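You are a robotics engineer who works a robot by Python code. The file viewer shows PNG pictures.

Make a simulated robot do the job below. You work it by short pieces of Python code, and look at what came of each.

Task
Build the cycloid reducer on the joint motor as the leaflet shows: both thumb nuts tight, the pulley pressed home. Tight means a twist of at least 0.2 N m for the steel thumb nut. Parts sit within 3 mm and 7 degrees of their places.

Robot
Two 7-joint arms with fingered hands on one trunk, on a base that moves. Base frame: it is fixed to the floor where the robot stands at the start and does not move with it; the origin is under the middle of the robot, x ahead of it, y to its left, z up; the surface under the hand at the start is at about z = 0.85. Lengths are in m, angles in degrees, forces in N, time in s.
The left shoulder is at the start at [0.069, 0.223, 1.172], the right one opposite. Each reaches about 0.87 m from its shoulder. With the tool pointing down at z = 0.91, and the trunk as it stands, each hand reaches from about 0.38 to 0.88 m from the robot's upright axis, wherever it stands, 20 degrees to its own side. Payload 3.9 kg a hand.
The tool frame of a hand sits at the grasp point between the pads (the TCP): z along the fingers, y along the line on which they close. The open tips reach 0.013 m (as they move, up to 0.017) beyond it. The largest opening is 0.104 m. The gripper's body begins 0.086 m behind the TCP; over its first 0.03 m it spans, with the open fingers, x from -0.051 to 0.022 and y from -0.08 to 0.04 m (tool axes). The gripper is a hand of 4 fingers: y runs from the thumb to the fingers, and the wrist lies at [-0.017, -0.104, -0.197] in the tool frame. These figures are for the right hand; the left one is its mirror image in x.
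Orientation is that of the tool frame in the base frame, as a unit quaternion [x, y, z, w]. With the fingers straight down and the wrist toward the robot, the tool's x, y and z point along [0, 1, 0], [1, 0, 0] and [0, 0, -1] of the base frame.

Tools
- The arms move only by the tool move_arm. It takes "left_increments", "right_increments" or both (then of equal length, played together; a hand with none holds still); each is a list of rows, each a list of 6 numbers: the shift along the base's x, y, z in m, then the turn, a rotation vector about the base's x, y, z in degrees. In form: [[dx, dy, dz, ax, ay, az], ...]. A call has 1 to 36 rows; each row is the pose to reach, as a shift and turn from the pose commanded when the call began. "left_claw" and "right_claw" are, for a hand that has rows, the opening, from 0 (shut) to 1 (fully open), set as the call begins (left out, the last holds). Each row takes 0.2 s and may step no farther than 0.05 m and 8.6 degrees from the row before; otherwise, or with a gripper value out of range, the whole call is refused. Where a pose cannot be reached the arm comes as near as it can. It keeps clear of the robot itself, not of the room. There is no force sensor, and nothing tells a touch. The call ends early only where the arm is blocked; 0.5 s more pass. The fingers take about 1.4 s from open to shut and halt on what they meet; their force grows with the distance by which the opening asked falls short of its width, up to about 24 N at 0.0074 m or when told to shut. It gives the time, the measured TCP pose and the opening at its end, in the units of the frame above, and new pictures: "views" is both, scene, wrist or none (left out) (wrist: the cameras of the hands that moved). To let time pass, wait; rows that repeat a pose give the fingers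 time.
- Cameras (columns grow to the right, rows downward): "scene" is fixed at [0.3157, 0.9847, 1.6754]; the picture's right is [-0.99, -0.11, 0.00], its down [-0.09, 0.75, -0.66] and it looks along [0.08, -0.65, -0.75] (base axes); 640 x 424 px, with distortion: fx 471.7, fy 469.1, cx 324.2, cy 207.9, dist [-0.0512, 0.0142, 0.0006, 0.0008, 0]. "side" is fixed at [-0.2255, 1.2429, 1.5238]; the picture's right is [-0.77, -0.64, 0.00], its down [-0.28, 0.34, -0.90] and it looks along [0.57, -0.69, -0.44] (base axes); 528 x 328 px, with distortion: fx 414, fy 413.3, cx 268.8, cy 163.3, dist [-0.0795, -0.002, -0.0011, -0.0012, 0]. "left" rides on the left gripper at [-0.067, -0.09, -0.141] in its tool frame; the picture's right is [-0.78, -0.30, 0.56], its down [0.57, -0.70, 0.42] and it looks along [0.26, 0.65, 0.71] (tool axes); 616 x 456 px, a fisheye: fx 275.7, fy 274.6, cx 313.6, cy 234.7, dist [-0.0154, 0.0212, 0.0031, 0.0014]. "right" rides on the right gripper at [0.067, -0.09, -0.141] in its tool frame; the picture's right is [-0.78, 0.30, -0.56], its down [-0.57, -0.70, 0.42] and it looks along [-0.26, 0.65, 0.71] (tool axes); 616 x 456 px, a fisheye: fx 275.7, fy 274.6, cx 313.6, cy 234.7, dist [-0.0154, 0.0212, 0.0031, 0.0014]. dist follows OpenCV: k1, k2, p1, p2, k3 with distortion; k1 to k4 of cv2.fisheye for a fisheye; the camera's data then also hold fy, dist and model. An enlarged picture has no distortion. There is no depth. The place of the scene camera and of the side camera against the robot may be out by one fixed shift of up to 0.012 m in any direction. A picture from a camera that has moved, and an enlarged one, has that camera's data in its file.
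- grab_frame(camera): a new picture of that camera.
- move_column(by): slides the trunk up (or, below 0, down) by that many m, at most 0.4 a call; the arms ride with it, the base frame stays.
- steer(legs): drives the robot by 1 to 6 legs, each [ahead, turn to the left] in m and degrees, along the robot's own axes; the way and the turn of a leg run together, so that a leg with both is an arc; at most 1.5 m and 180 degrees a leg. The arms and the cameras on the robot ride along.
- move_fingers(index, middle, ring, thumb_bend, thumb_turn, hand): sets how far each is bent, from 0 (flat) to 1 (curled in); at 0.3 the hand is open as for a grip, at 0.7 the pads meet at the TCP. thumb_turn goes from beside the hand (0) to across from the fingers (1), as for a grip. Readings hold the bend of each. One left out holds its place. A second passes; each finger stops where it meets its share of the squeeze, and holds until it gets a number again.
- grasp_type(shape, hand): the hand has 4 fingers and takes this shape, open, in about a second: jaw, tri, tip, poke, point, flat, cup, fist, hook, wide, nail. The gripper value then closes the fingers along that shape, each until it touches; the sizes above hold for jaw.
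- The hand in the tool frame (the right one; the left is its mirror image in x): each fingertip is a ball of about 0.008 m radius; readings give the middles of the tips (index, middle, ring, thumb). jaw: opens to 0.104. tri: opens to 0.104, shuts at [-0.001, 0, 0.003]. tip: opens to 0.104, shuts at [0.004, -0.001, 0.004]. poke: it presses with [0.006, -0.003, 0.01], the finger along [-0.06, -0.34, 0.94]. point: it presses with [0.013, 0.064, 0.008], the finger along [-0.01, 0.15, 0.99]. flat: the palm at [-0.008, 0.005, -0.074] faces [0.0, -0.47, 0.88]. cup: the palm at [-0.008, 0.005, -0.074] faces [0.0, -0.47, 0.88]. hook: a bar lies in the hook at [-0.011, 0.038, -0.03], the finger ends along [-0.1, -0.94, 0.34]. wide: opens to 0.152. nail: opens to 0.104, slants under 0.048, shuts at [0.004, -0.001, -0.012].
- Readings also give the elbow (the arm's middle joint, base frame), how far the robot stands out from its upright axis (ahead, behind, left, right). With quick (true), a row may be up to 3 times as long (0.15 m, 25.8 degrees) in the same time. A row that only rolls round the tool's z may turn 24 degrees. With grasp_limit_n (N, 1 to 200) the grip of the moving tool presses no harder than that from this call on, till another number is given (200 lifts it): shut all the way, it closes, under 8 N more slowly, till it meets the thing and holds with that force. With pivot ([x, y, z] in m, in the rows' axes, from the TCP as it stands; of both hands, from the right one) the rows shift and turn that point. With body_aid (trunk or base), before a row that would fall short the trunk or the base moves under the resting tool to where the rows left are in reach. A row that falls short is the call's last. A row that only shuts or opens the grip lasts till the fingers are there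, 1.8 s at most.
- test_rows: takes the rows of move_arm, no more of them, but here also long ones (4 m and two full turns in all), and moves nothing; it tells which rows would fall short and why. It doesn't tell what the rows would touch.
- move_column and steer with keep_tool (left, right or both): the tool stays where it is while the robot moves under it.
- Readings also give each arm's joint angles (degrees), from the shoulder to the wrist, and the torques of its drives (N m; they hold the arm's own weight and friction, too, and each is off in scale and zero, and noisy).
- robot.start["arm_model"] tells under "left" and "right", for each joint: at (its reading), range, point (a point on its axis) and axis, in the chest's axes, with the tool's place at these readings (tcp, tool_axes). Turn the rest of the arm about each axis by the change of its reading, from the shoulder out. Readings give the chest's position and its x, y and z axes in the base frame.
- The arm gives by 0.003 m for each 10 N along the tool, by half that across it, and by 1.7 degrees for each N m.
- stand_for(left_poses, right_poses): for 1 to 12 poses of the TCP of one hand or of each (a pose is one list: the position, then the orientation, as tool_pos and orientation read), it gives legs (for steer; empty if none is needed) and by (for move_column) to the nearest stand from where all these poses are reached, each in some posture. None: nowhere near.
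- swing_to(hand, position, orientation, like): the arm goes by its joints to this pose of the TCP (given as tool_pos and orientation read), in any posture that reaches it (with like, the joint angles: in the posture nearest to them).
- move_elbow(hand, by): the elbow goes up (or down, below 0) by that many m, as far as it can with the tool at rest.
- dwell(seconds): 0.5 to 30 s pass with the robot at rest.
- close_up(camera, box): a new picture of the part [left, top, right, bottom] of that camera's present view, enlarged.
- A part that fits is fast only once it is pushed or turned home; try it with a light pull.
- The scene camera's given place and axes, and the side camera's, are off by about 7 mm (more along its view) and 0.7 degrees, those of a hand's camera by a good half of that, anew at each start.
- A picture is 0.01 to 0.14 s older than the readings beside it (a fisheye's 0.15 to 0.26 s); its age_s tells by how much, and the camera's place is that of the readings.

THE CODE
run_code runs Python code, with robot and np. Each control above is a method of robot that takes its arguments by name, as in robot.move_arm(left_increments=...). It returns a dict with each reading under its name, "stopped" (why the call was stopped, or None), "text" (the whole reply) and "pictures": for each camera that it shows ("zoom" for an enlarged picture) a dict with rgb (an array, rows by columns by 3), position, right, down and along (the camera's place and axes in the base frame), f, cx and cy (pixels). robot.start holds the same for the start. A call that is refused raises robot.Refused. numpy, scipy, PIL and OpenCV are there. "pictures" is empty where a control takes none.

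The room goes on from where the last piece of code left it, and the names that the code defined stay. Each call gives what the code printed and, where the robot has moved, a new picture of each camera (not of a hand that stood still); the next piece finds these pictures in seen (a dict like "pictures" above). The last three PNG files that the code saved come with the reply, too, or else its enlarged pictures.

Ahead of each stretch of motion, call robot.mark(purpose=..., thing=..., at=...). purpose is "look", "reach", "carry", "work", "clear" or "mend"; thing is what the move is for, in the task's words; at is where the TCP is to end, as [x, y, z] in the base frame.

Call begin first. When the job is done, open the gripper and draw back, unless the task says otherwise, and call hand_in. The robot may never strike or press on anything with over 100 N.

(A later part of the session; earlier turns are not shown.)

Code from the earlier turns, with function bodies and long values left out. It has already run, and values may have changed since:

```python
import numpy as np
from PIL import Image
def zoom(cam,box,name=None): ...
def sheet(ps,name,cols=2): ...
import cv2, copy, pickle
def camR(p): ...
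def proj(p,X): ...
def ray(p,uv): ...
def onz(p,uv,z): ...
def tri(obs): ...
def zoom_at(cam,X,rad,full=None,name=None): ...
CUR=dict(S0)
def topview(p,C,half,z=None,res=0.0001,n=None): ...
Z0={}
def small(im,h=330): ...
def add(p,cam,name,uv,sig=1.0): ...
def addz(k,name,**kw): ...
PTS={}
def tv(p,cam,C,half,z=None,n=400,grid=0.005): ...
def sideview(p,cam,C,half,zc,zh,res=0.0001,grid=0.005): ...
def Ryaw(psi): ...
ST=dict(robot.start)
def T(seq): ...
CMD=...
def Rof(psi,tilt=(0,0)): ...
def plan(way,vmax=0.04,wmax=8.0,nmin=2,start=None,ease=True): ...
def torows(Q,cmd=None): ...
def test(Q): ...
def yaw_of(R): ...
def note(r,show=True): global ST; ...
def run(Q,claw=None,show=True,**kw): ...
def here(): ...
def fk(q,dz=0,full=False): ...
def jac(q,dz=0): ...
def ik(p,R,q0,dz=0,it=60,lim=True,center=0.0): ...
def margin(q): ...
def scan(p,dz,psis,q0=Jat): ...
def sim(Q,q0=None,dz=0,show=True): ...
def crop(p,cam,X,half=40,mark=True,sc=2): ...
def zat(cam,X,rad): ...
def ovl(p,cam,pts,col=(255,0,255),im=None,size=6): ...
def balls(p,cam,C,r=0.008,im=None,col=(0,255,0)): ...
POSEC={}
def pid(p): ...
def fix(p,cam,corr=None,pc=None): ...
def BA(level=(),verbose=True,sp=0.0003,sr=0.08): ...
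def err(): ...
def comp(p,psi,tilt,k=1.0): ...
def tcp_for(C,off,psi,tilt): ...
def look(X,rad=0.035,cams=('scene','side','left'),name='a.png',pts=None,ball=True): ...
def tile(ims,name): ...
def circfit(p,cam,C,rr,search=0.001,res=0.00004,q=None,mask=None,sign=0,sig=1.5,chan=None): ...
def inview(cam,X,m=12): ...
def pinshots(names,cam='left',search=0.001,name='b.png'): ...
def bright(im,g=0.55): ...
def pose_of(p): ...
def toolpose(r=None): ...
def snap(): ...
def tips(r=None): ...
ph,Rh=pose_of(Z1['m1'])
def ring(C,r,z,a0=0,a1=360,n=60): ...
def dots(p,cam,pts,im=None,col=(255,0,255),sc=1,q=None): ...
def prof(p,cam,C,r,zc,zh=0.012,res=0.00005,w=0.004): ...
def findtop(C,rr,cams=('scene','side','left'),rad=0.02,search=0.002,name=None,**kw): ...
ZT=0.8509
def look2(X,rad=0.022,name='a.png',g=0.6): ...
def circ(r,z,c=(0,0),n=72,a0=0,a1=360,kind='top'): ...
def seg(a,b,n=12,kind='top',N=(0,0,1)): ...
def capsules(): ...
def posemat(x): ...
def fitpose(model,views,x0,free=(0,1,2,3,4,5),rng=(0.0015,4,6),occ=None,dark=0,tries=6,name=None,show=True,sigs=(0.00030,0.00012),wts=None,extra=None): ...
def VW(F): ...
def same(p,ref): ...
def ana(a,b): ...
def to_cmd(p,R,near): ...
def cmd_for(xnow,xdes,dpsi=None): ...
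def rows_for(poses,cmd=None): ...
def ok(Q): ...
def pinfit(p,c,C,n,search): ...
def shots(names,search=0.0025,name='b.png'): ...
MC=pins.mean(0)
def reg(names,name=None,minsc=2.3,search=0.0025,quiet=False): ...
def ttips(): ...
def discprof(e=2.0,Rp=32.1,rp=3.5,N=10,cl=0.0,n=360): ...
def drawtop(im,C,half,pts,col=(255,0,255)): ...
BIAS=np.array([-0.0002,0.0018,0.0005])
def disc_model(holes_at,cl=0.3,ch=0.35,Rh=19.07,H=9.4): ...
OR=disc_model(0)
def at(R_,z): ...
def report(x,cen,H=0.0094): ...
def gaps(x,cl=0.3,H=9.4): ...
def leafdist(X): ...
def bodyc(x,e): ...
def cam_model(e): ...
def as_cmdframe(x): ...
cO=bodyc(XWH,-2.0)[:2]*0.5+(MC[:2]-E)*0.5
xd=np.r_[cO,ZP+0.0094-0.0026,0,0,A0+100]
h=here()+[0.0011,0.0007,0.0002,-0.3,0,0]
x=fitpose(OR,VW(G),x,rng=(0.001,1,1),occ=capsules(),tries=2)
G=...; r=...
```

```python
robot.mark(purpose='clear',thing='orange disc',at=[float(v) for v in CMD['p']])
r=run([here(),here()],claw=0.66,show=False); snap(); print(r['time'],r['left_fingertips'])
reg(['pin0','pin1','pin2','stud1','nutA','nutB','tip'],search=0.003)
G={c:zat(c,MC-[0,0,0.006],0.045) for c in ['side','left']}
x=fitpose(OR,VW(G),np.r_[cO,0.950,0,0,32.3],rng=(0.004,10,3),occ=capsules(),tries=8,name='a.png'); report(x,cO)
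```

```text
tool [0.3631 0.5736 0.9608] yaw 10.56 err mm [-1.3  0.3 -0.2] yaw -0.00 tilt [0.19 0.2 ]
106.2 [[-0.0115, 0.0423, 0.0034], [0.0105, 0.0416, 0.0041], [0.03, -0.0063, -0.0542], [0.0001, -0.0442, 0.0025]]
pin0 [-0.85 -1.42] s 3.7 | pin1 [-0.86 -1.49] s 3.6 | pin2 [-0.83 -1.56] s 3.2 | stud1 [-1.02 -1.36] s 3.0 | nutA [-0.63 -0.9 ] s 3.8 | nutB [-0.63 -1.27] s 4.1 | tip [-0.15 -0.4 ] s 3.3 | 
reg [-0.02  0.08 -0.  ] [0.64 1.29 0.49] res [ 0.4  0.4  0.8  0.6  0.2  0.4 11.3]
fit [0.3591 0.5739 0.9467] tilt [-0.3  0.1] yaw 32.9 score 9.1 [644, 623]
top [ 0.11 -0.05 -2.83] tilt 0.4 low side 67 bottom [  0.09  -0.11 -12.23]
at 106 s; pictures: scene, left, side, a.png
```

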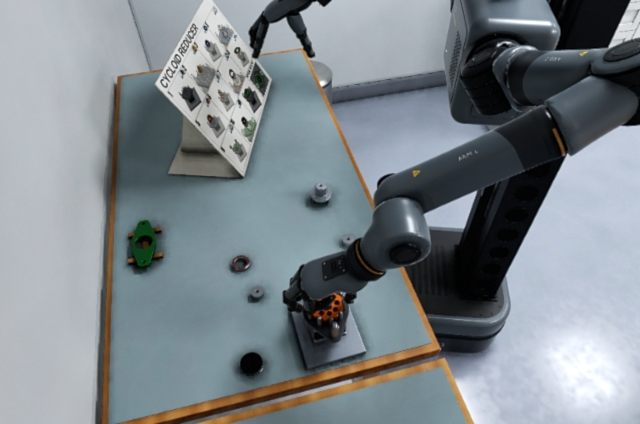

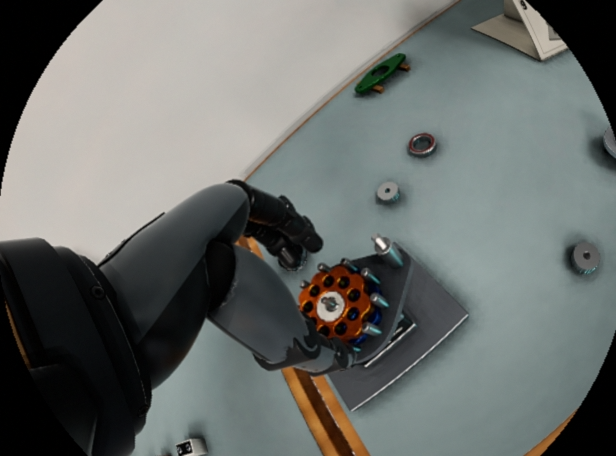

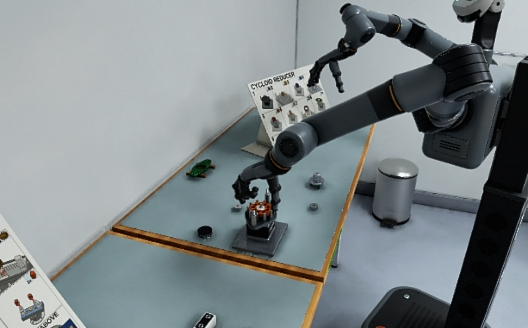

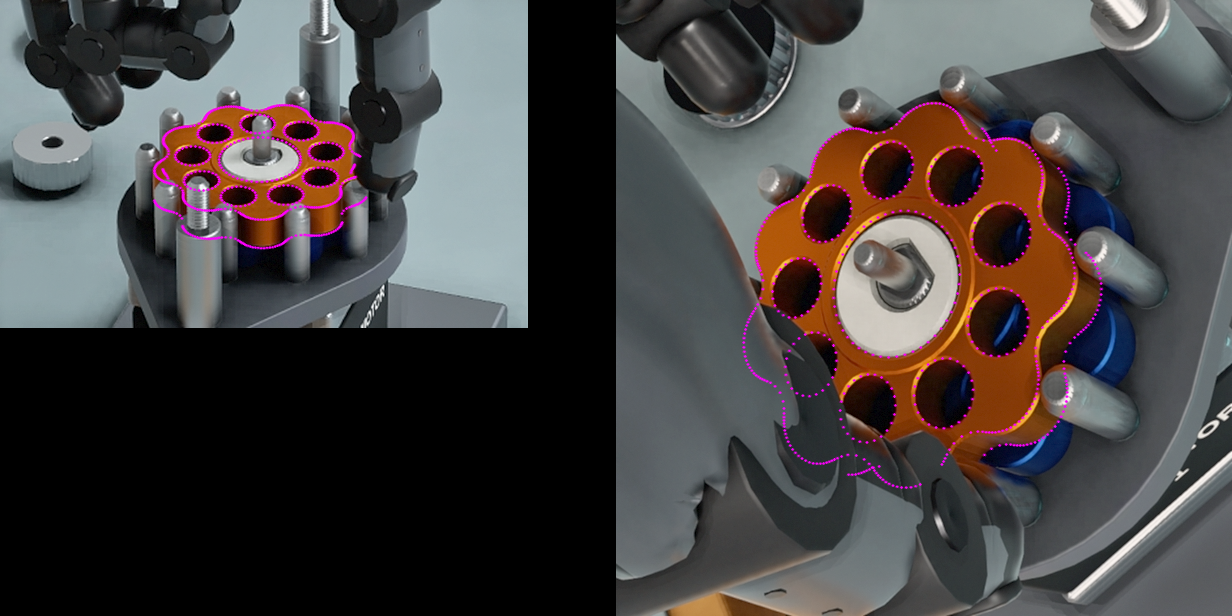

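```python
XOR=x; CUR.update({k:seen[k] for k in ['scene','side']})
Cc=PTS['carrier']; print(Cc)
ZC={c:zat(c,Cc-[0,0,0.027],0.036) for c in ['scene','side']}
ims=[sideview(ZC[c],c,Cc,0.03,0.866,0.04,res=0.0001) for c in ZC]
Image.fromarray(bright(np.concatenate(ims,1),0.7)).save('a.png')
ims=[bright(tv(ZC[c],c,Cc,0.032,z=ZT+0.0005,n=520),0.6) for c in ZC]
sheet(ims,'b.png')
```

```text
[0.4035 0.2461 0.8985]
at 106 s; pictures: a.png, b.png
```

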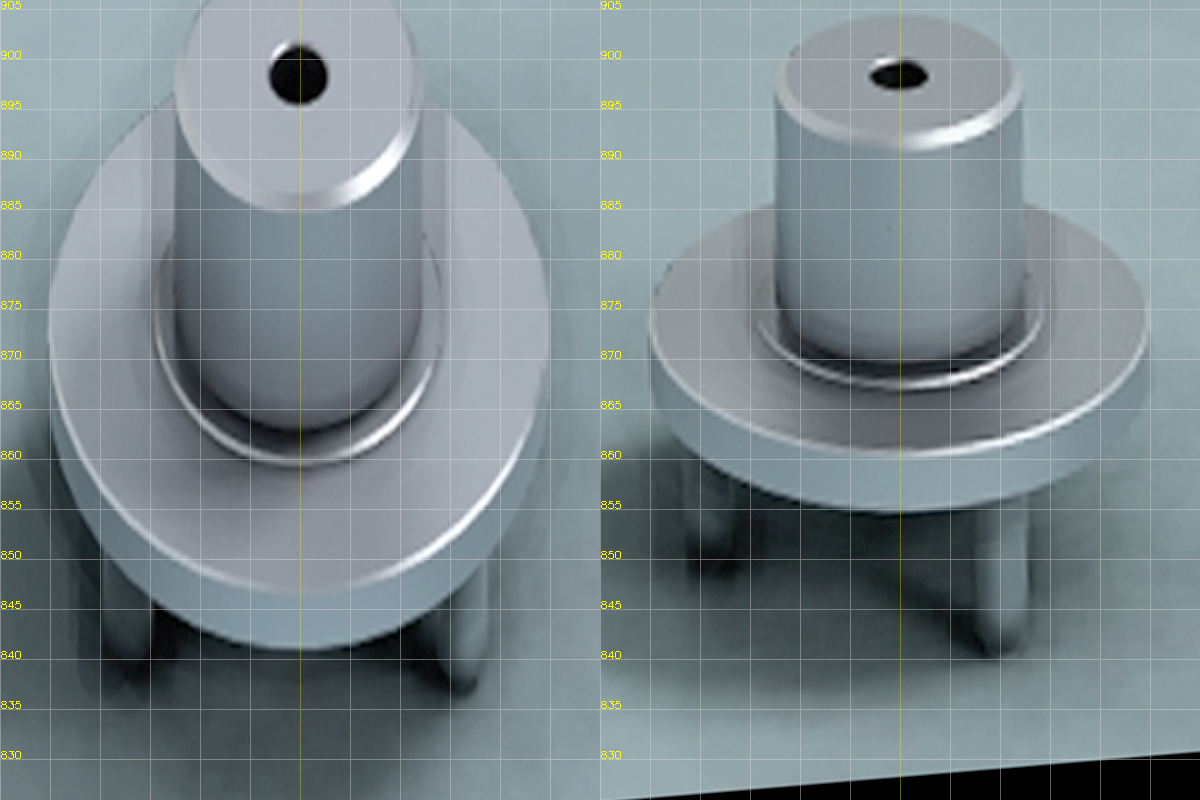

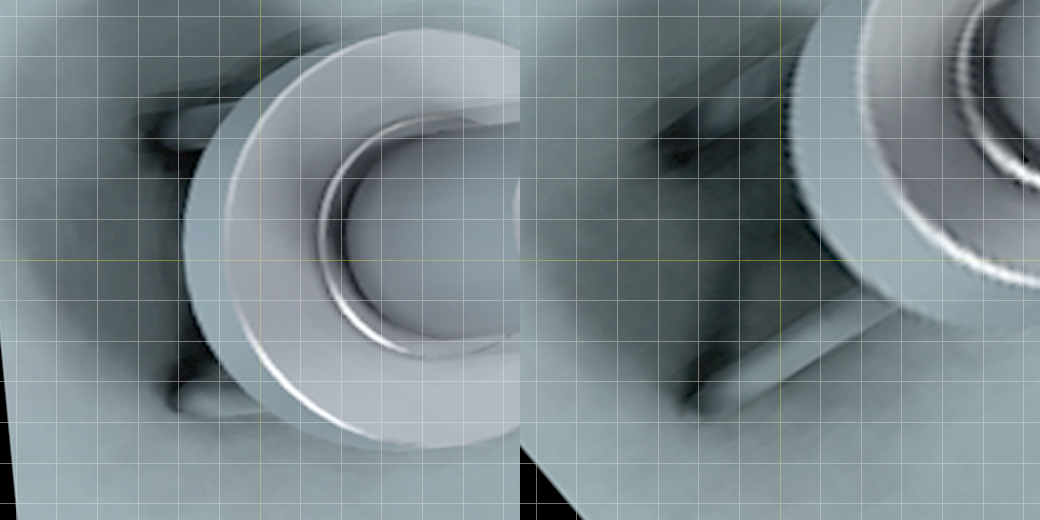

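```python
def vline(c,r,z0,z1,n=14):
    """both silhouettes of an upright cylinder are made per view"""
    return dict(c=np.array(c,float),r=r,z0=z0,z1=z1,n=n)
def with_sil(model,cyls,x,q):
    R=posemat(x); out=list(model); cam=(q['position']-x[:3])@R*1000
    for cy in cyls:
        d=cam[:2]-cy['c']; d/=np.linalg.norm(d); u=np.array([-d[1],d[0]])
        for s in (1,-1):
            a=cy['c']+s*u*cy['r']; out.append(seg((a[0],a[1],cy['z0']),(a[0],a[1],cy['z1']),cy['n']))
    return out
CAR=[circ(3.1,0,n=24),circ(11.6,0,n=60),circ(12.5,-0.9,n=60,kind='near'),circ(24.7,-25,n=120),circ(25,-30.8,n=120,kind='near'),circ(14.4,-24,n=50,kind='near')]
def car_hide(W,d,q,x):
    """drop points hidden by the boss or the flange"""
    R=posemat(x); w=(W-x[:3])@R*1000; dd=d@R; okk=np.ones(len(w),bool)
    for r_,zs in ((12.3,np.linspace(-24,-1,14)),(24.6,np.linspace(-30.5,-25.5,4))):
        for z in zs:
            t=(z-w[:,2])/dd[:,2]; okk&=~((t>0.3)&(np.linalg.norm(w[:,:2]+t[:,None]*dd[:,:2],axis=1)<r_))
    return okk
def fit_car(G,x0,**kw):
    vs=VW(G); x=fitpose(CAR,vs,x0,free=kw.pop('free',(0,1,2,3,4)),extra=lambda W,d,q:car_hide(W,d,q,np.array(x0,float)),**kw); return x
def car_yaw(G,x,cams=('side',),rng=8,name=None):
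    ys=[]
    for c in cams:
        q=fix(G[c],c); cyl=[vline((19.07*np.cos(a),19.07*np.sin(a)),2.6,-32,-45.5,24) for a in np.radians([0,120,240])]
        y=fitpose(with_sil([],cyl,x,q),[(G[c],q)],x,free=(5,),rng=(0,0,rng),extra=lambda W,d,q:car_hide(W,d,q,x),tries=4,name=name,occ=capsules()); ys.append(y[5])
    return ys
vw={c:ZC[c] for c in ZC}; vw['left']=Z0['carrier','left']
xc=fit_car(vw,np.r_[Cc,0,0,35],free=(0,1,2),rng=(0.001,1,1),tries=2,name='a.png'); ys=car_yaw(ZC,xc,('scene','side')); xc[5]=np.mean(ys)
psi=-60; tilt=(0,0)
pg=tcp_for([xc[0],xc[1],0.8865],[0.0010,0.0008,0.0034],psi,tilt)-[0,0.001,0.0005]; print(pg)
p0=CMD['p'].copy()
Q=plan([(p0+[0.002,0,0.026],8),([0.39,0.50,0.99],-18,tilt),([0.41,0.33,0.955],-52),(pg+[0,0,0.034],psi,tilt)])
Qt=np.r_[Q,[np.r_[pg,psi,tilt]]]; ok(Qt)
```

```text
fit [0.4037 0.2462 0.8989] tilt [0. 0.] yaw 35.0 score 6.0 [292, 292, 298]
fit [0.4037 0.2462 0.8989] tilt [0. 0.] yaw 34.8 score 6.2 [40]
fit [0.4037 0.2462 0.8989] tilt [0. 0.] yaw 34.8 score 5.5 [65]
[0.4024 0.2454 0.8894]
14 rows: every row is in reach
at 106 s; pictures: scene, side, a.png
```

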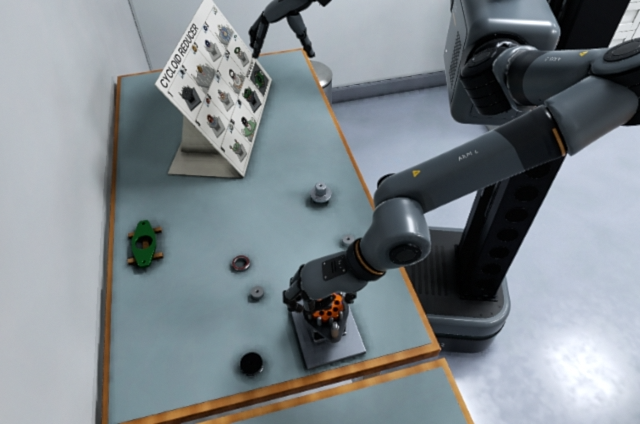

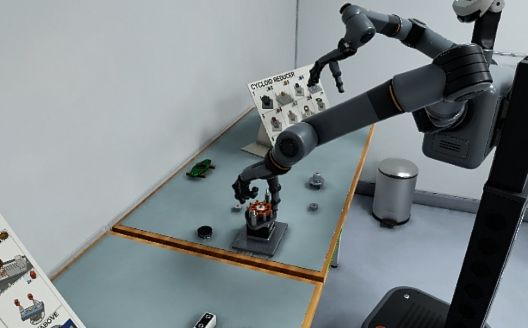

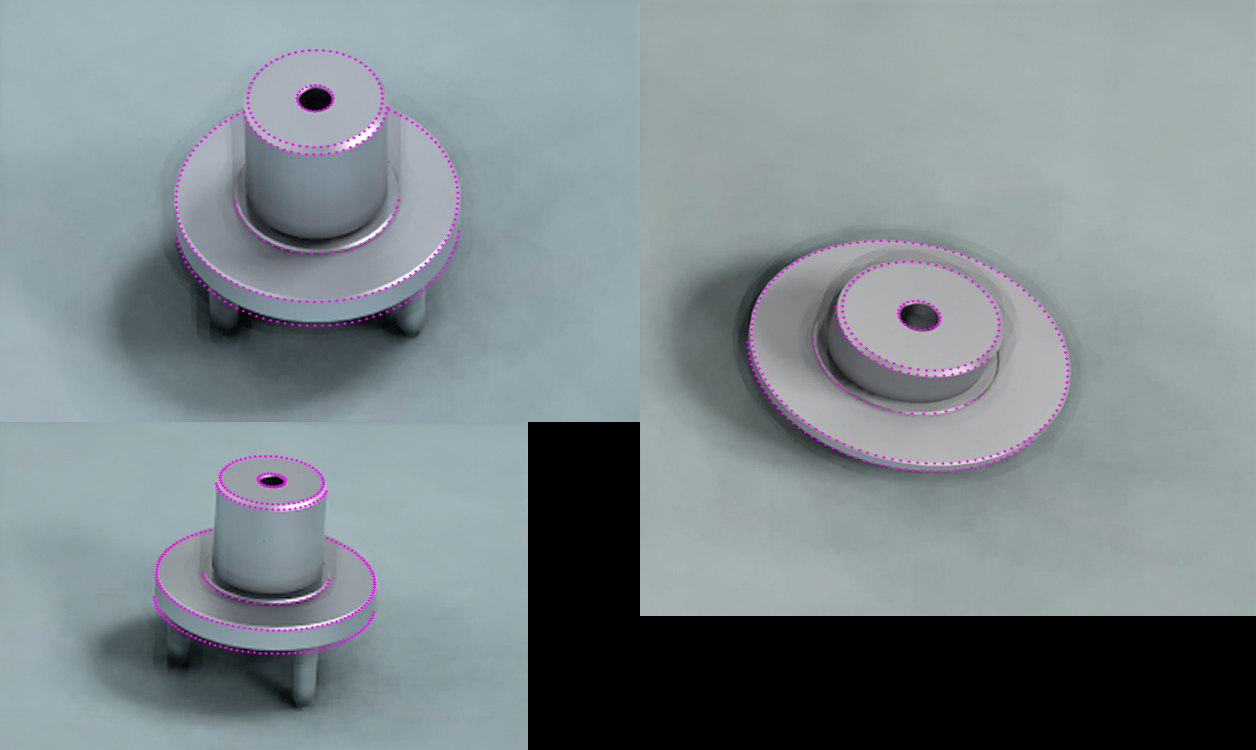

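```python
robot.mark(purpose="reach",thing="carrier",at=[float(v) for v in pg])
r=run(Q,claw=0.46,grasp_limit_n=14)
snap()
F=look2(xc[:3]-[0,0,0.015],rad=0.05)
print(tips())
```

```text
t 109.3 pos [0.401, 0.2456, 0.9228] err mm [-1.4  0.2 -0.6] rot err [ 0.13  0.39 -0.2 ] w 0.0484 stopped None
tool [0.4017 0.2465 0.9223] yaw -60.17 err mm [-0.7  1.  -1.1] yaw -0.17 tilt [ 0.14 -0.32]
[[0.409  0.2143 0.9186]
 [0.4273 0.2237 0.9183]
 [0.4246 0.2678 0.9761]
 [0.386  0.2753 0.9207]]
at 109 s; pictures: scene, left, side, a.png
```

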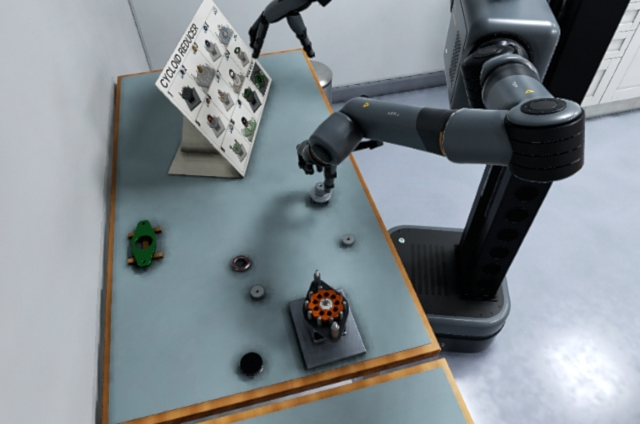

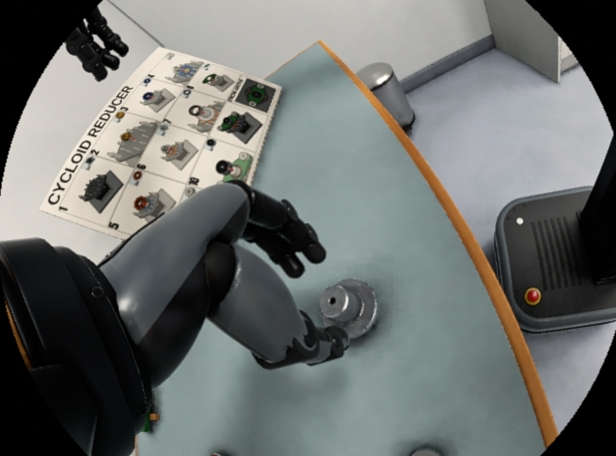

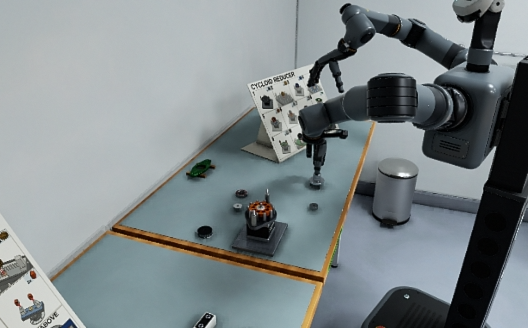

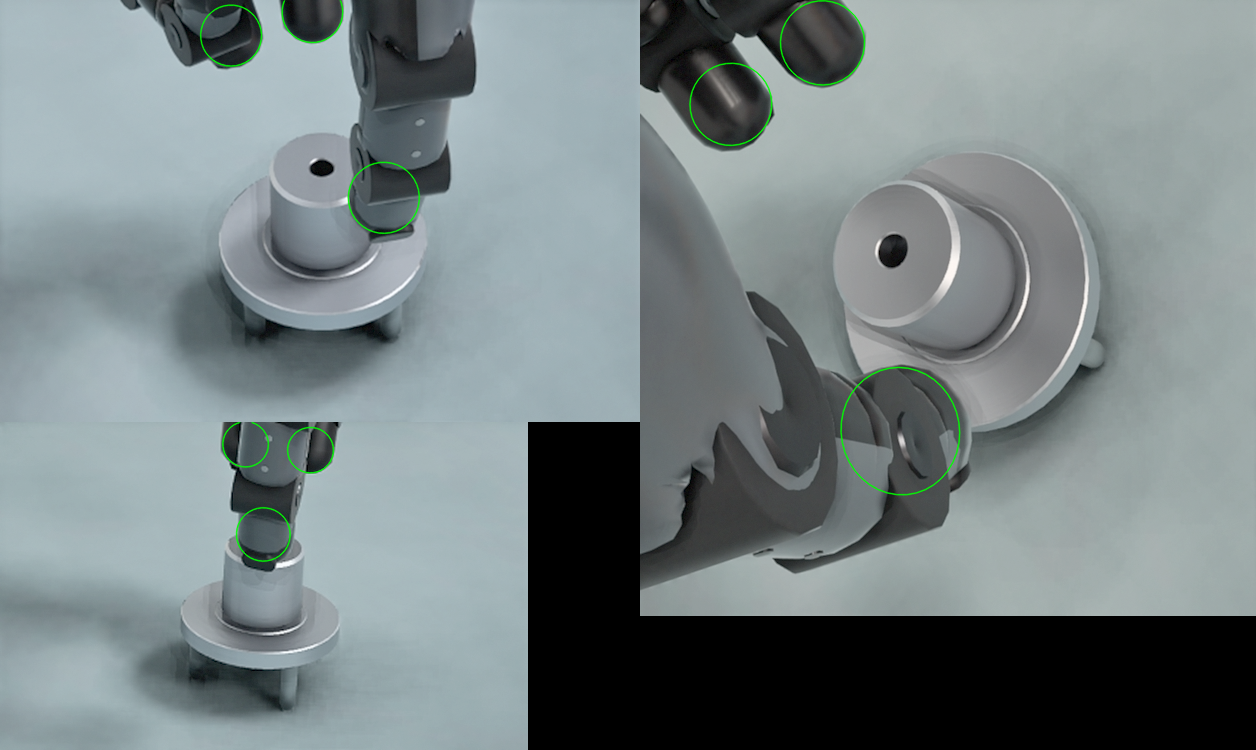

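```python
G={'left':zat('left',xc[:3]-[0,0,0.02],0.036)}
xl=fit_car(G,xc,free=(0,1),rng=(0.003,1,1),occ=capsules(),name='a.png')
p,R=toolpose()
print('in tool',(xl[:3]-p)@R*1000)
print(np.array(ST['left_fingertips'])*1000)
```

```text
fit [0.4037 0.2449 0.8989] tilt [0. 0.] yaw 34.8 score 6.6 [257]
in tool [ 1.0499  2.329  23.4248]
[[ -9.7  31.5   3.7]
 [ 10.9  32.5   3.9]
 [ 30.2  -7.3 -53.9]
 [  0.7 -32.9   1.7]]
at 109 s; pictures: a.png
```

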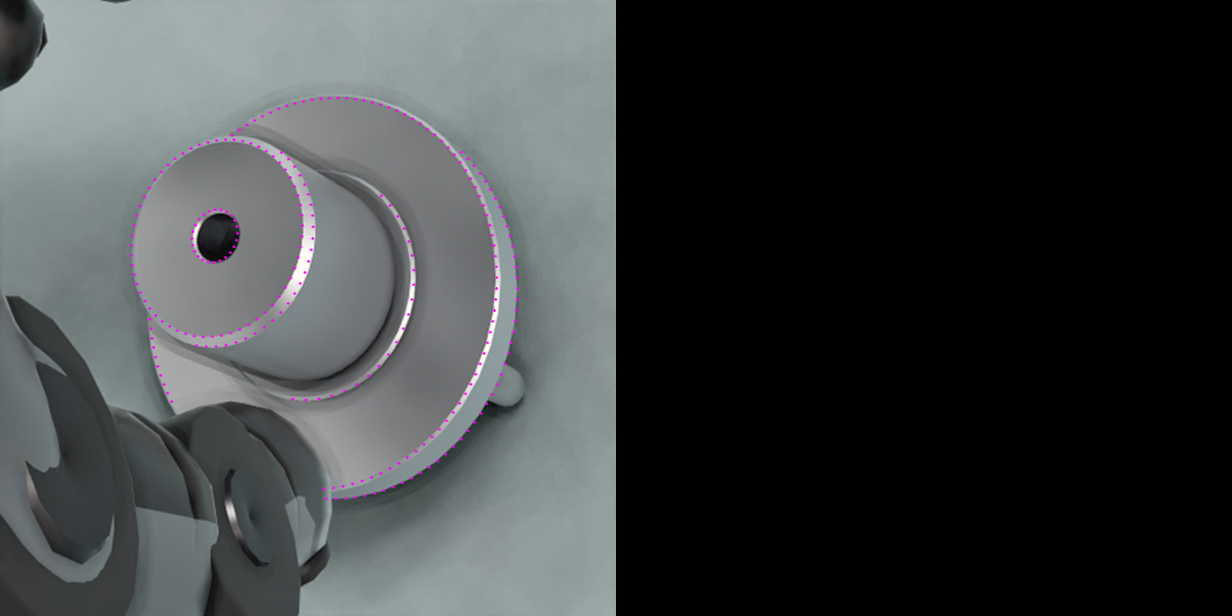

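```python
pg2=pg+np.array([0.0003,-0.0005,0])
Q=plan([(pg2,-60,(0,0))],vmax=0.016)
r=run(Q)
r=run([Q[-1]],claw=0.0,grasp_limit_n=18)
snap()
print(np.array(ST['left_fingertips'])*1000)
F=look2(xc[:3]-[0,0,0.02],rad=0.04)
```

```text
t 110.5 pos [0.4026, 0.2447, 0.8868] err mm [-0.1 -0.2 -2.6] rot err [ 0.02  0.36 -0.2 ] w 0.0484 stopped None
t 112.4 pos [0.4025, 0.2448, 0.8869] err mm [-0.2 -0.1 -2.5] rot err [ 0.02  0.36 -0.2 ] w 0.0173 stopped None
tool [0.4027 0.2467 0.8876] yaw -60.23 err mm [-0.   1.8 -1.8] yaw -0.23 tilt [ 0.05 -0.39]
[[ -8.1  14.3   4. ]
 [ 12.1  13.3   4.2]
 [ 29.1  -7.4 -55.6]
 [ -0.1 -20.5   3. ]]
at 112 s; pictures: scene, left, side, a.png
```

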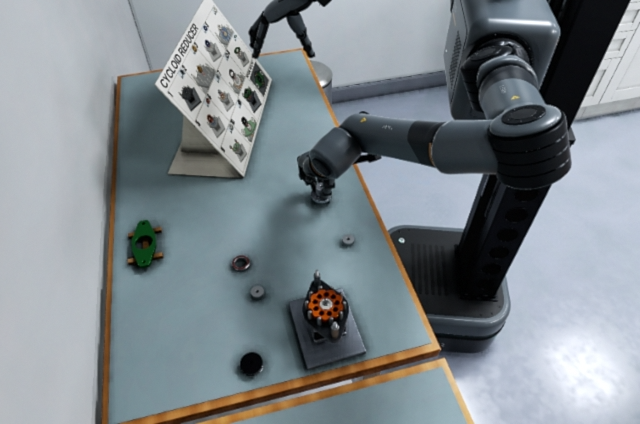

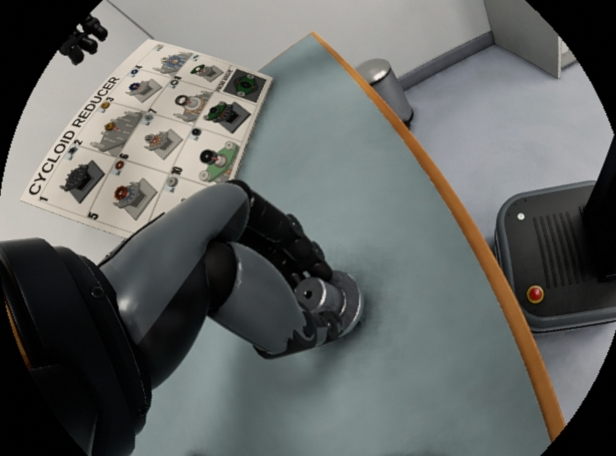

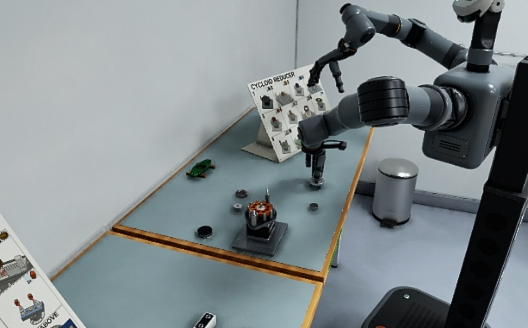

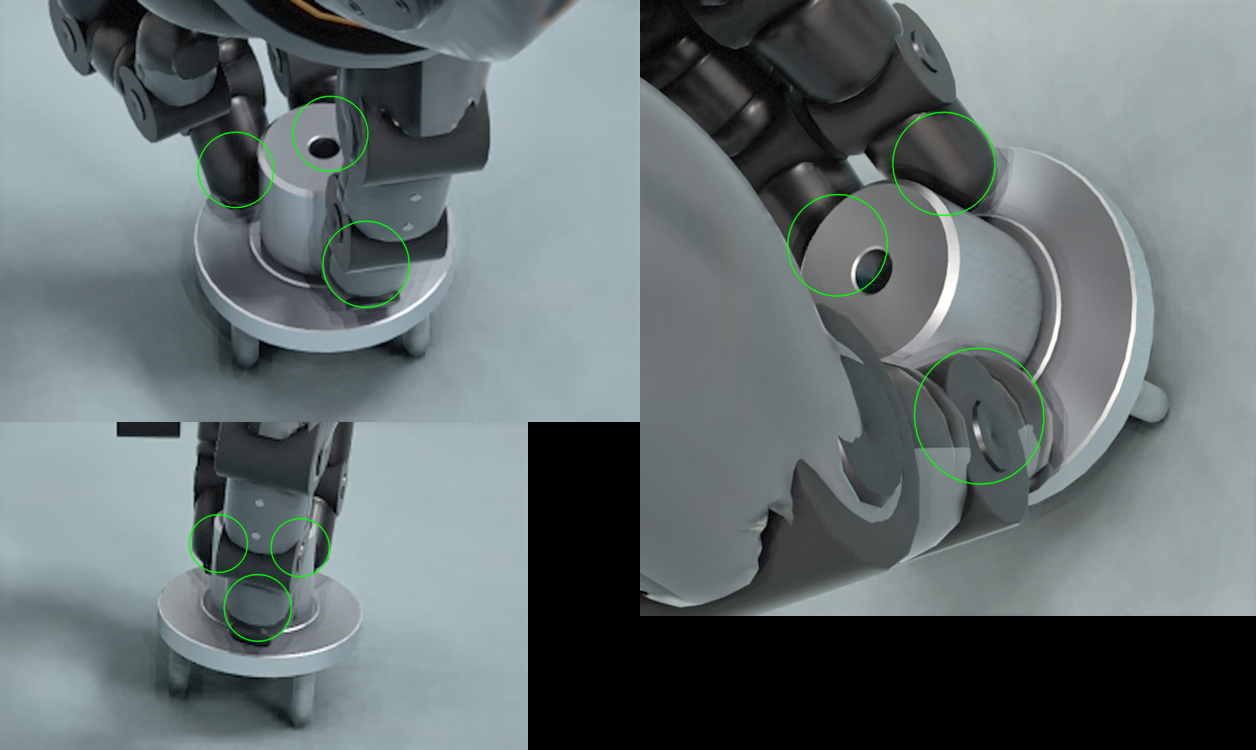

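```python
G={c:zat(c,xc[:3]-[0,0,0.022],0.038) for c in ['scene','side','left']}
x1=fit_car({c:G[c] for c in ['scene','side']},xc,free=(0,1,3,4),rng=(0.003,3,1),occ=capsules())
xl=fit_car({'left':G['left']},xc,free=(0,1,2,3,4),rng=(0.003,3,1),occ=capsules(),name='a.png')
print(car_yaw(G,x1,cams=('side','scene')))
p,R=toolpose()
print('in tool',(xl[:3]-p)@R*1000, posemat(xl)[:,2]@R)
```

```text
fit [0.4023 0.2475 0.8989] tilt [0.  1.4] yaw 34.8 score 6.3 [269, 277]
fit [0.4029 0.249  0.8968] tilt [-0.3  0.1] yaw 34.8 score 8.0 [237]
fit [0.4023 0.2475 0.8989] tilt [0.  1.4] yaw 37.6 score 5.0 [67]
fit [0.4023 0.2475 0.8989] tilt [0.  1.4] yaw 36.6 score 6.7 [40]
[np.float64(37.585409651356635), np.float64(36.55828172968236)]
in tool [ 1.3207 -1.9169 -9.2027] [-0.0024 -0.0036 -1.    ]
at 112 s; pictures: a.png
```

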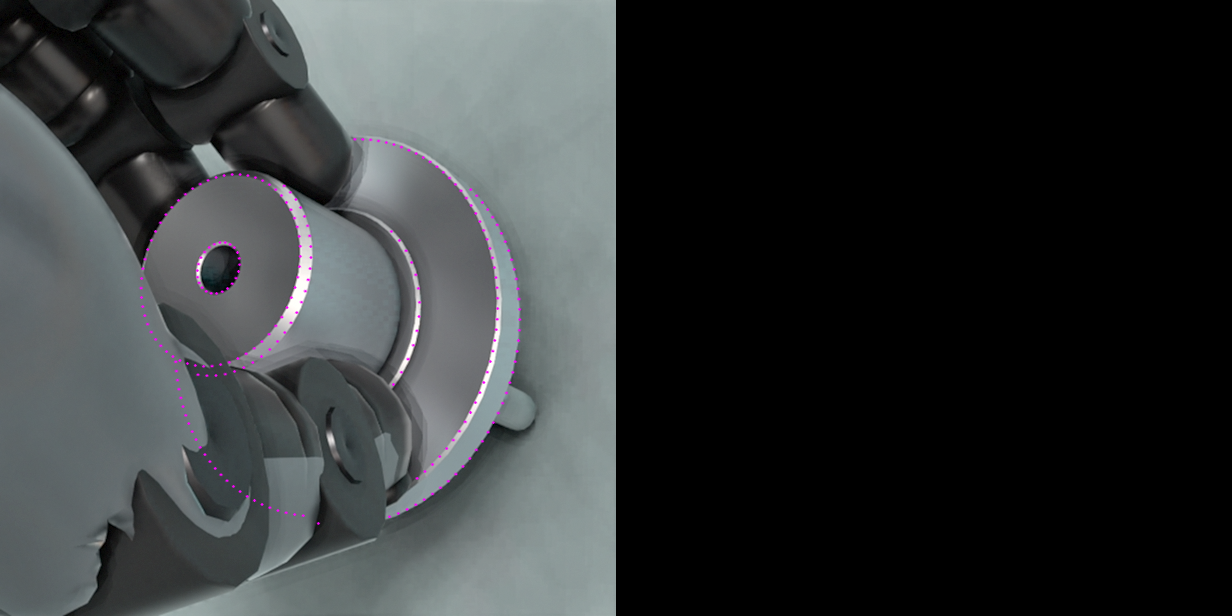

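```python
off=np.array([0.0013,-0.0019,-0.0105])
psi=15.7
top=np.r_[MC,1.003]
ph=tcp_for(top,off,psi,(0,0))-BIAS
p0=CMD['p'].copy()
Q=plan([(p0+[0,0,0.02],-60),(p0+[-0.003,0.05,0.075],-48),([0.385,0.44,1.022],-14),([0.367,0.548,1.026],10),(ph+[0,0,0.016],psi),(ph,psi)],vmax=0.03,wmax=6)
print(len(Q),ok(Q),ph)
robot.mark(purpose="carry",thing="carrier",at=[float(v) for v in ph+[0,0,-0.0245]])
r=run(Q)
snap()
print(np.array(ST['left_fingertips'])*1000)
G={c:zat(c,np.r_[MC,0.972],0.05) for c in ['scene','side','left']}
tile([bright(G[c]['rgb'],0.7) for c in G],'a.png')
```

```text
Traceback (most recent call last):
  File "code94", line 4, in <module>
    ph=tcp_for(top,off,psi,(0,0))-BIAS
       ~~~~~~~^^^^^^^^^^^^^^^^^^^
  File "code18", line 11, in tcp_for
    def tcp_for(C,off,psi,tilt): return np.asarray(C)-Rof(psi,tilt)@np.asarray(off)
                                        ~~~~~~~~~~~~~^~~~~~~~~~~~~~~~~~~~~~~~~~~~~~
ValueError: operands could not be broadcast together with shapes (4,) (3,)
at 112 s; pictures: none, as the robot has not moved
```

```python
print(MC,BIAS)
top=np.r_[MC[:2],1.003]
ph=tcp_for(top,off,psi,(0,0))-BIAS
p0=CMD['p'].copy()
Q=plan([(p0+[0,0,0.02],-60),(p0+[-0.003,0.05,0.075],-48),([0.385,0.44,1.022],-14),([0.367,0.548,1.026],10),(ph+[0,0,0.016],psi),(ph,psi)],vmax=0.03,wmax=6)
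print(len(Q),ph); print(np.round(Q,4)); print(ok(Q))
```

```text
[0.3597 0.5722 0.9495] [-0.0002  0.0018  0.0005]
17 [0.3621 0.5697 0.992 ]
[[  0.4027   0.2449   0.9035 -60.       0.       0.    ]
 [  0.4024   0.2507   0.9264 -58.599    0.       0.    ]
 [  0.4013   0.2702   0.9467 -53.9189   0.       0.    ]
 [  0.3998   0.2931   0.9632 -48.4309   0.       0.    ]
 [  0.398    0.3168   0.9781 -42.785    0.       0.    ]
 [  0.3959   0.3407   0.9912 -37.1279   0.       0.    ]
 [  0.3936   0.3647   1.0024 -31.4709   0.       0.    ]
 [  0.391    0.3888   1.0115 -25.8138   0.       0.    ]
 [  0.3883   0.4132   1.0182 -20.1568   0.       0.    ]
 [  0.3853   0.4378   1.0218 -14.4997   0.       0.    ]
 [  0.3818   0.4632   1.0234  -8.8427   0.       0.    ]
 [  0.3777   0.4895   1.0246  -3.1856   0.       0.    ]
 [  0.3732   0.5155   1.0255   2.4714   0.       0.    ]
 [  0.3685   0.5403   1.026    8.1284   0.       0.    ]
 [  0.3638   0.5626   1.0191  13.7866   0.       0.    ]
 [  0.3621   0.5697   1.0019  15.7      0.       0.    ]
 [  0.3621   0.5697   0.992   15.7      0.       0.    ]]
17 rows: every row is in reach
True
at 112 s; pictures: scene, side
```

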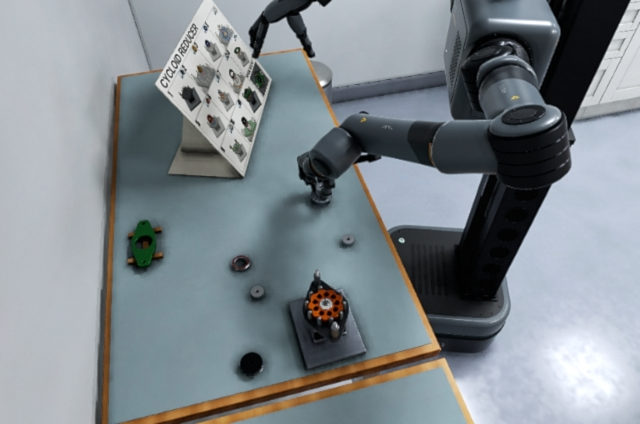

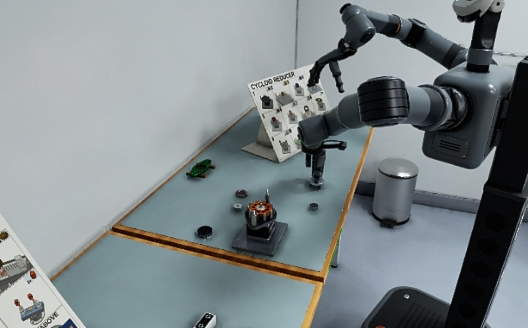

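```python
ph=ph+[0,0,0.003]
Q=plan([(p0+[0,0,0.02],-60),(p0+[-0.003,0.05,0.075],-48),([0.385,0.44,1.022],-14),([0.367,0.548,1.026],10),(ph+[0,0,0.014],psi),(ph,psi)],vmax=0.028,wmax=5.5)
robot.mark(purpose="carry",thing="carrier",at=[float(v) for v in ph+[0,0,-0.0275]])
r=run(Q)
snap()
print(np.array(ST['left_fingertips'])*1000)
G={c:zat(c,np.r_[MC[:2],0.972],0.05) for c in ['scene','side','left']}
tile([bright(G[c]['rgb'],0.7) for c in G],'a.png')
```

```text
t 116.5 pos [0.3607, 0.5706, 0.9925] err mm [-1.4  0.9 -2.5] rot err [-0.69  0.23 -0.33] w 0.0145 stopped None
tool [0.3603 0.5725 0.9926] yaw 15.54 err mm [-1.8  2.8 -2.4] yaw -0.16 tilt [ 0.21 -0.39]
[[ -8.1  14.3   4. ]
 [ 10.9  11.6   4.2]
 [ 30.3  -5.5 -63.9]
 [ -0.2 -18.9   2.8]]
at 116 s; pictures: scene, left, side, a.png
```

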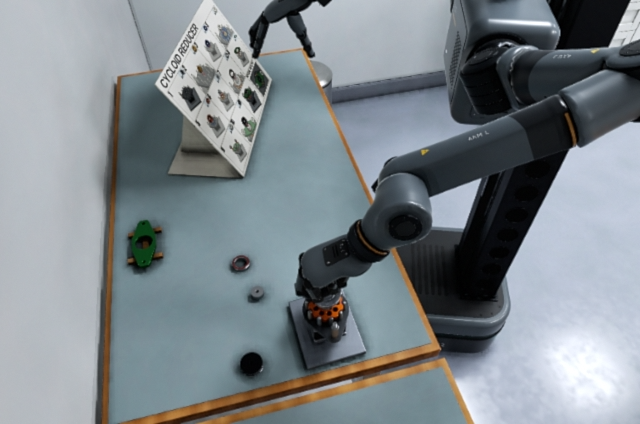

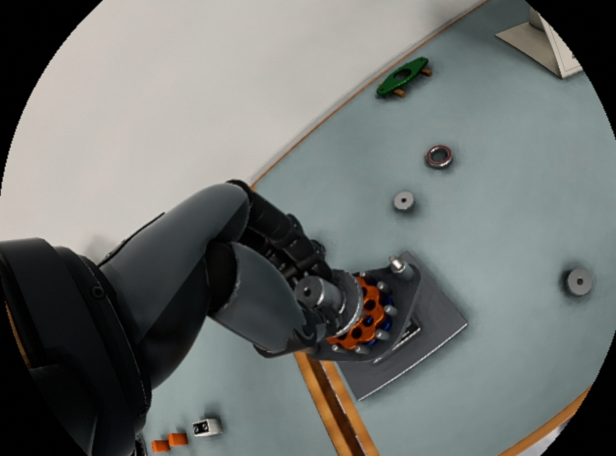

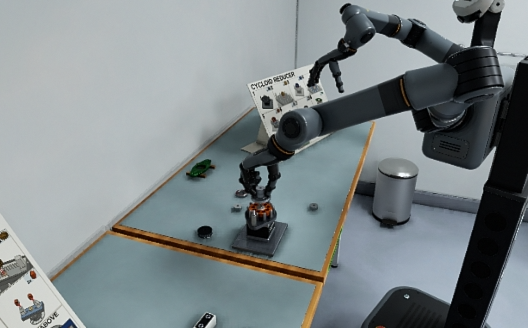

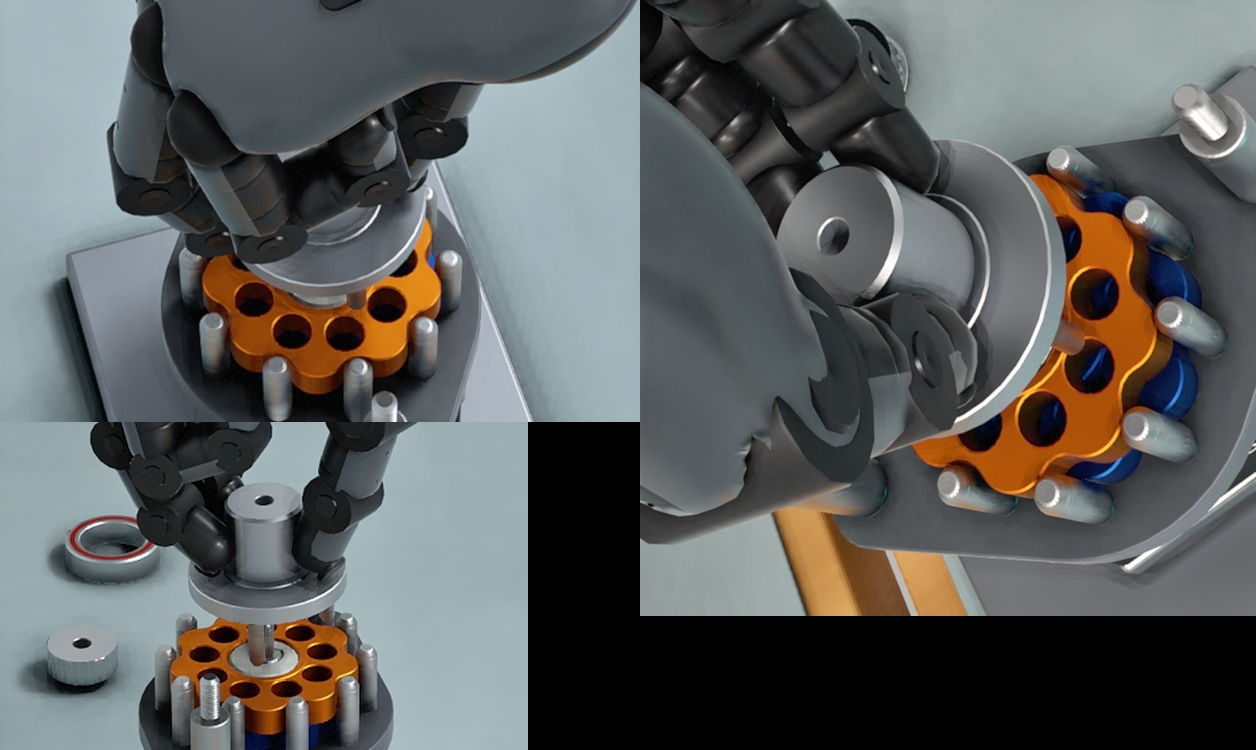

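```python
print({k:np.round(v,4) for k,v in PTS.items()})
reg(['pin0','pin1','pin2','pin3','pin4','pin5','stud1','nutA','nutB'],search=0.003)
x0=np.r_[MC[:2],1.003,0,0,112.7]
G={c:zat(c,np.r_[MC[:2],0.979],0.036) for c in ['side','left','scene']}
x=fit_car({c:G[c] for c in ['side','left']},x0,rng=(0.002,3,1),occ=capsules(),name='a.png')
report(x,MC[:2],0.0476)
print(car_yaw(G,x,cams=('side','left','scene')))
```

```text
{'bearing': array([0.5491, 0.4455, 0.8609]), 'brass': array([0.3204, 0.4237, 0.8604]), 'carrier': array([0.4035, 0.2461, 0.8985]), 'g1': array([0.7853, 0.3697, 0.8687]), 'g2': array([0.7478, 0.4692, 0.8687]), 'nutA': array([0.3321, 0.3663, 0.8646]), 'nutB': array([0.5008, 0.5131, 0.8646]), 'orange': array([0.6706, 0.3956, 0.8605]), 'pin0': array([0.3719, 0.5425, 0.9495]), 'pin1': array([0.3521, 0.541 , 0.9495]), 'pin2': array([0.3352, 0.5515, 0.9495]), 'pin3': array([0.3277, 0.5698, 0.9495]), 'pin4': array([0.3324, 0.5891, 0.9495]), 'pin5': array([0.3475, 0.6019, 0.9495]), 'pin6': array([0.3673, 0.6034, 0.9495]), 'pin7': array([0.3842, 0.593 , 0.9495]), 'pin8': array([0.3917, 0.5747, 0.9495]), 'pin9': array([0.387 , 0.5554, 0.9495]), 'stud1': array([0.38  , 0.523 , 0.9708]), 'stud2': array([0.3395, 0.6209, 0.9708]), 'tip': array([0.3596, 0.5723, 0.9591]), 'white': array([0.6226, 0.2466, 0.8604])}
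pin0 [-1.72 -1.17] s 4.2 | pin1 [-1.49 -1.21] s 4.2 | pin2 [-1.34 -1.38] s 3.6 | pin3 [-1.22 -1.66] s 3.4 | pin4 [-1.27 -1.86] s 3.9 | pin5 [-3.53 -2.05] s 1.4 | stud1 [-2.05 -0.96] s 3.4 | nutA [-0.7   0.75] s 3.7 | nutB [-2.06 -0.41] s 3.8 | 
reg [-0.02  0.13 -0.06] [0.87 0.39 2.52] res [0.4 0.2 0.5 0.3 0.3 0.4 0.1 0.4]
fit [0.3603 0.5738 1.0052] tilt [-1.5  1.2] yaw 112.7 score 6.7 [257, 256]
top [ 0.56  1.54 55.7 ] tilt 1.9 low side 52 bottom [-0.4   0.33  8.13]
fit [0.3603 0.5738 1.0052] tilt [-1.5  1.2] yaw 106.2 score 6.0 [51]
fit [0.3603 0.5738 1.0052] tilt [-1.5  1.2] yaw 118.5 score 7.4 [19]
fit [0.3603 0.5738 1.0052] tilt [-1.5  1.2] yaw 121.8 score 6.9 [17]
[np.float64(106.17179817213507), np.float64(118.5264011537786), np.float64(121.75539347572423)]
at 116 s; pictures: a.png
```

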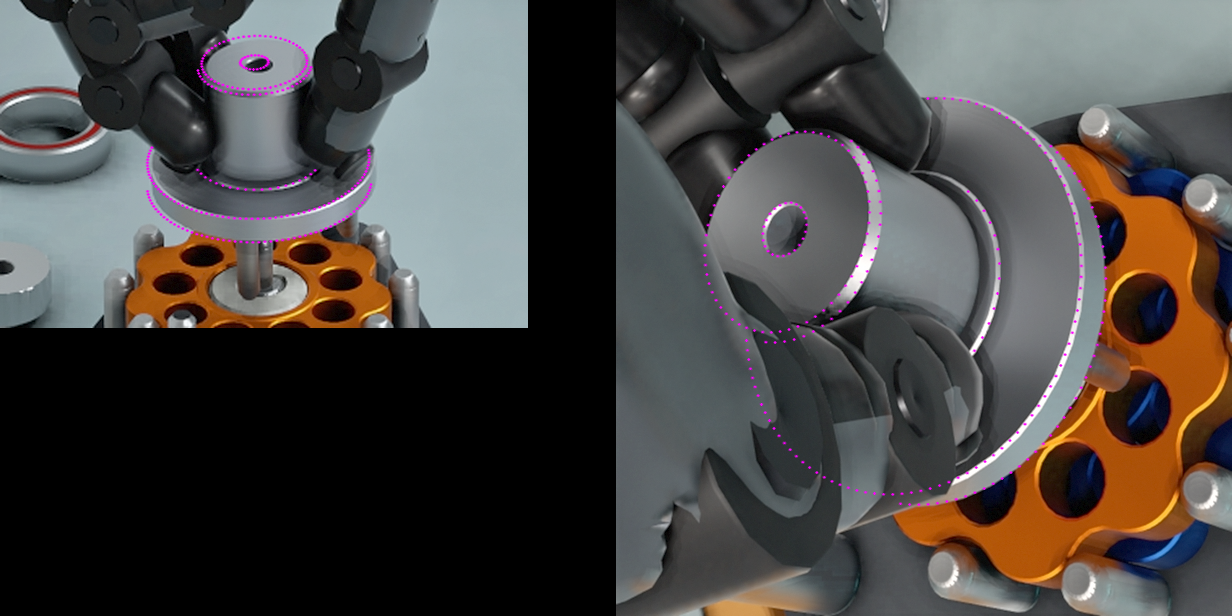

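```python
G={c:zat(c,np.r_[MC[:2],0.977],0.04) for c in ['side','left','scene']}
x[5]=121
xs=fit_car({c:G[c] for c in ['side']},x,free=(0,1,2,3,4),rng=(0.001,2,1),occ=capsules())
xl=fit_car({c:G[c] for c in ['left']},x,free=(0,1,2,3,4),rng=(0.001,2,1),occ=capsules())
xa=fit_car(G,x,free=(0,1,2,3,4),rng=(0.001,2,1),occ=capsules())
print(car_yaw(G,xa,cams=('side','left','scene'),rng=5))
def car_pts(x):
    P=[m['P'] for m in CAR]
    for a in np.radians([0,120,240]):
        for z in (-46.6,): P.append(circ(2.6,z,(19.07*np.cos(a),19.07*np.sin(a)),n=24)['P'])
    return np.concatenate(P)@posemat(x).T+x[:3]
ims=[dots(G[c],c,car_pts(xa),im=bright(G[c]['rgb'],0.7)) for c in G]
ims=[cv2.resize(i,None,fx=1.0 if k==1 else 1.2,fy=1.0 if k==1 else 1.2,interpolation=cv2.INTER_CUBIC) for k,i in enumerate(ims)]
Z=zat('side',np.r_[MC[:2],0.96],0.03); 
Image.fromarray(cv2.resize(dots(Z,'side',car_pts(xa),im=bright(Z['rgb'],0.7)),None,fx=2,fy=2,interpolation=cv2.INTER_CUBIC)).save('b.png')
tile([ims[2],ims[1]],'a.png')
```

```text
fit [0.3727 0.5582 0.9928] tilt [-0.6  1.4] yaw 121.0 score 9.6 [252]
fit [0.3605 0.5742 1.0045] tilt [-1.9  1.2] yaw 121.0 score 8.5 [255]
fit [0.3598 0.5735 1.0056] tilt [-1.8  1.9] yaw 121.0 score 6.6 [252, 255, 259]
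fit [0.3598 0.5735 1.0056] tilt [-1.8  1.9] yaw 118.7 score 7.9 [46]
fit [0.3598 0.5735 1.0056] tilt [-1.8  1.9] yaw 120.0 score 7.8 [20]
fit [0.3598 0.5735 1.0056] tilt [-1.8  1.9] yaw 117.8 score 7.3 [15]
[np.float64(118.69456268519959), np.float64(120.03022045660964), np.float64(117.79902674180053)]
at 116 s; pictures: b.png, a.png
```

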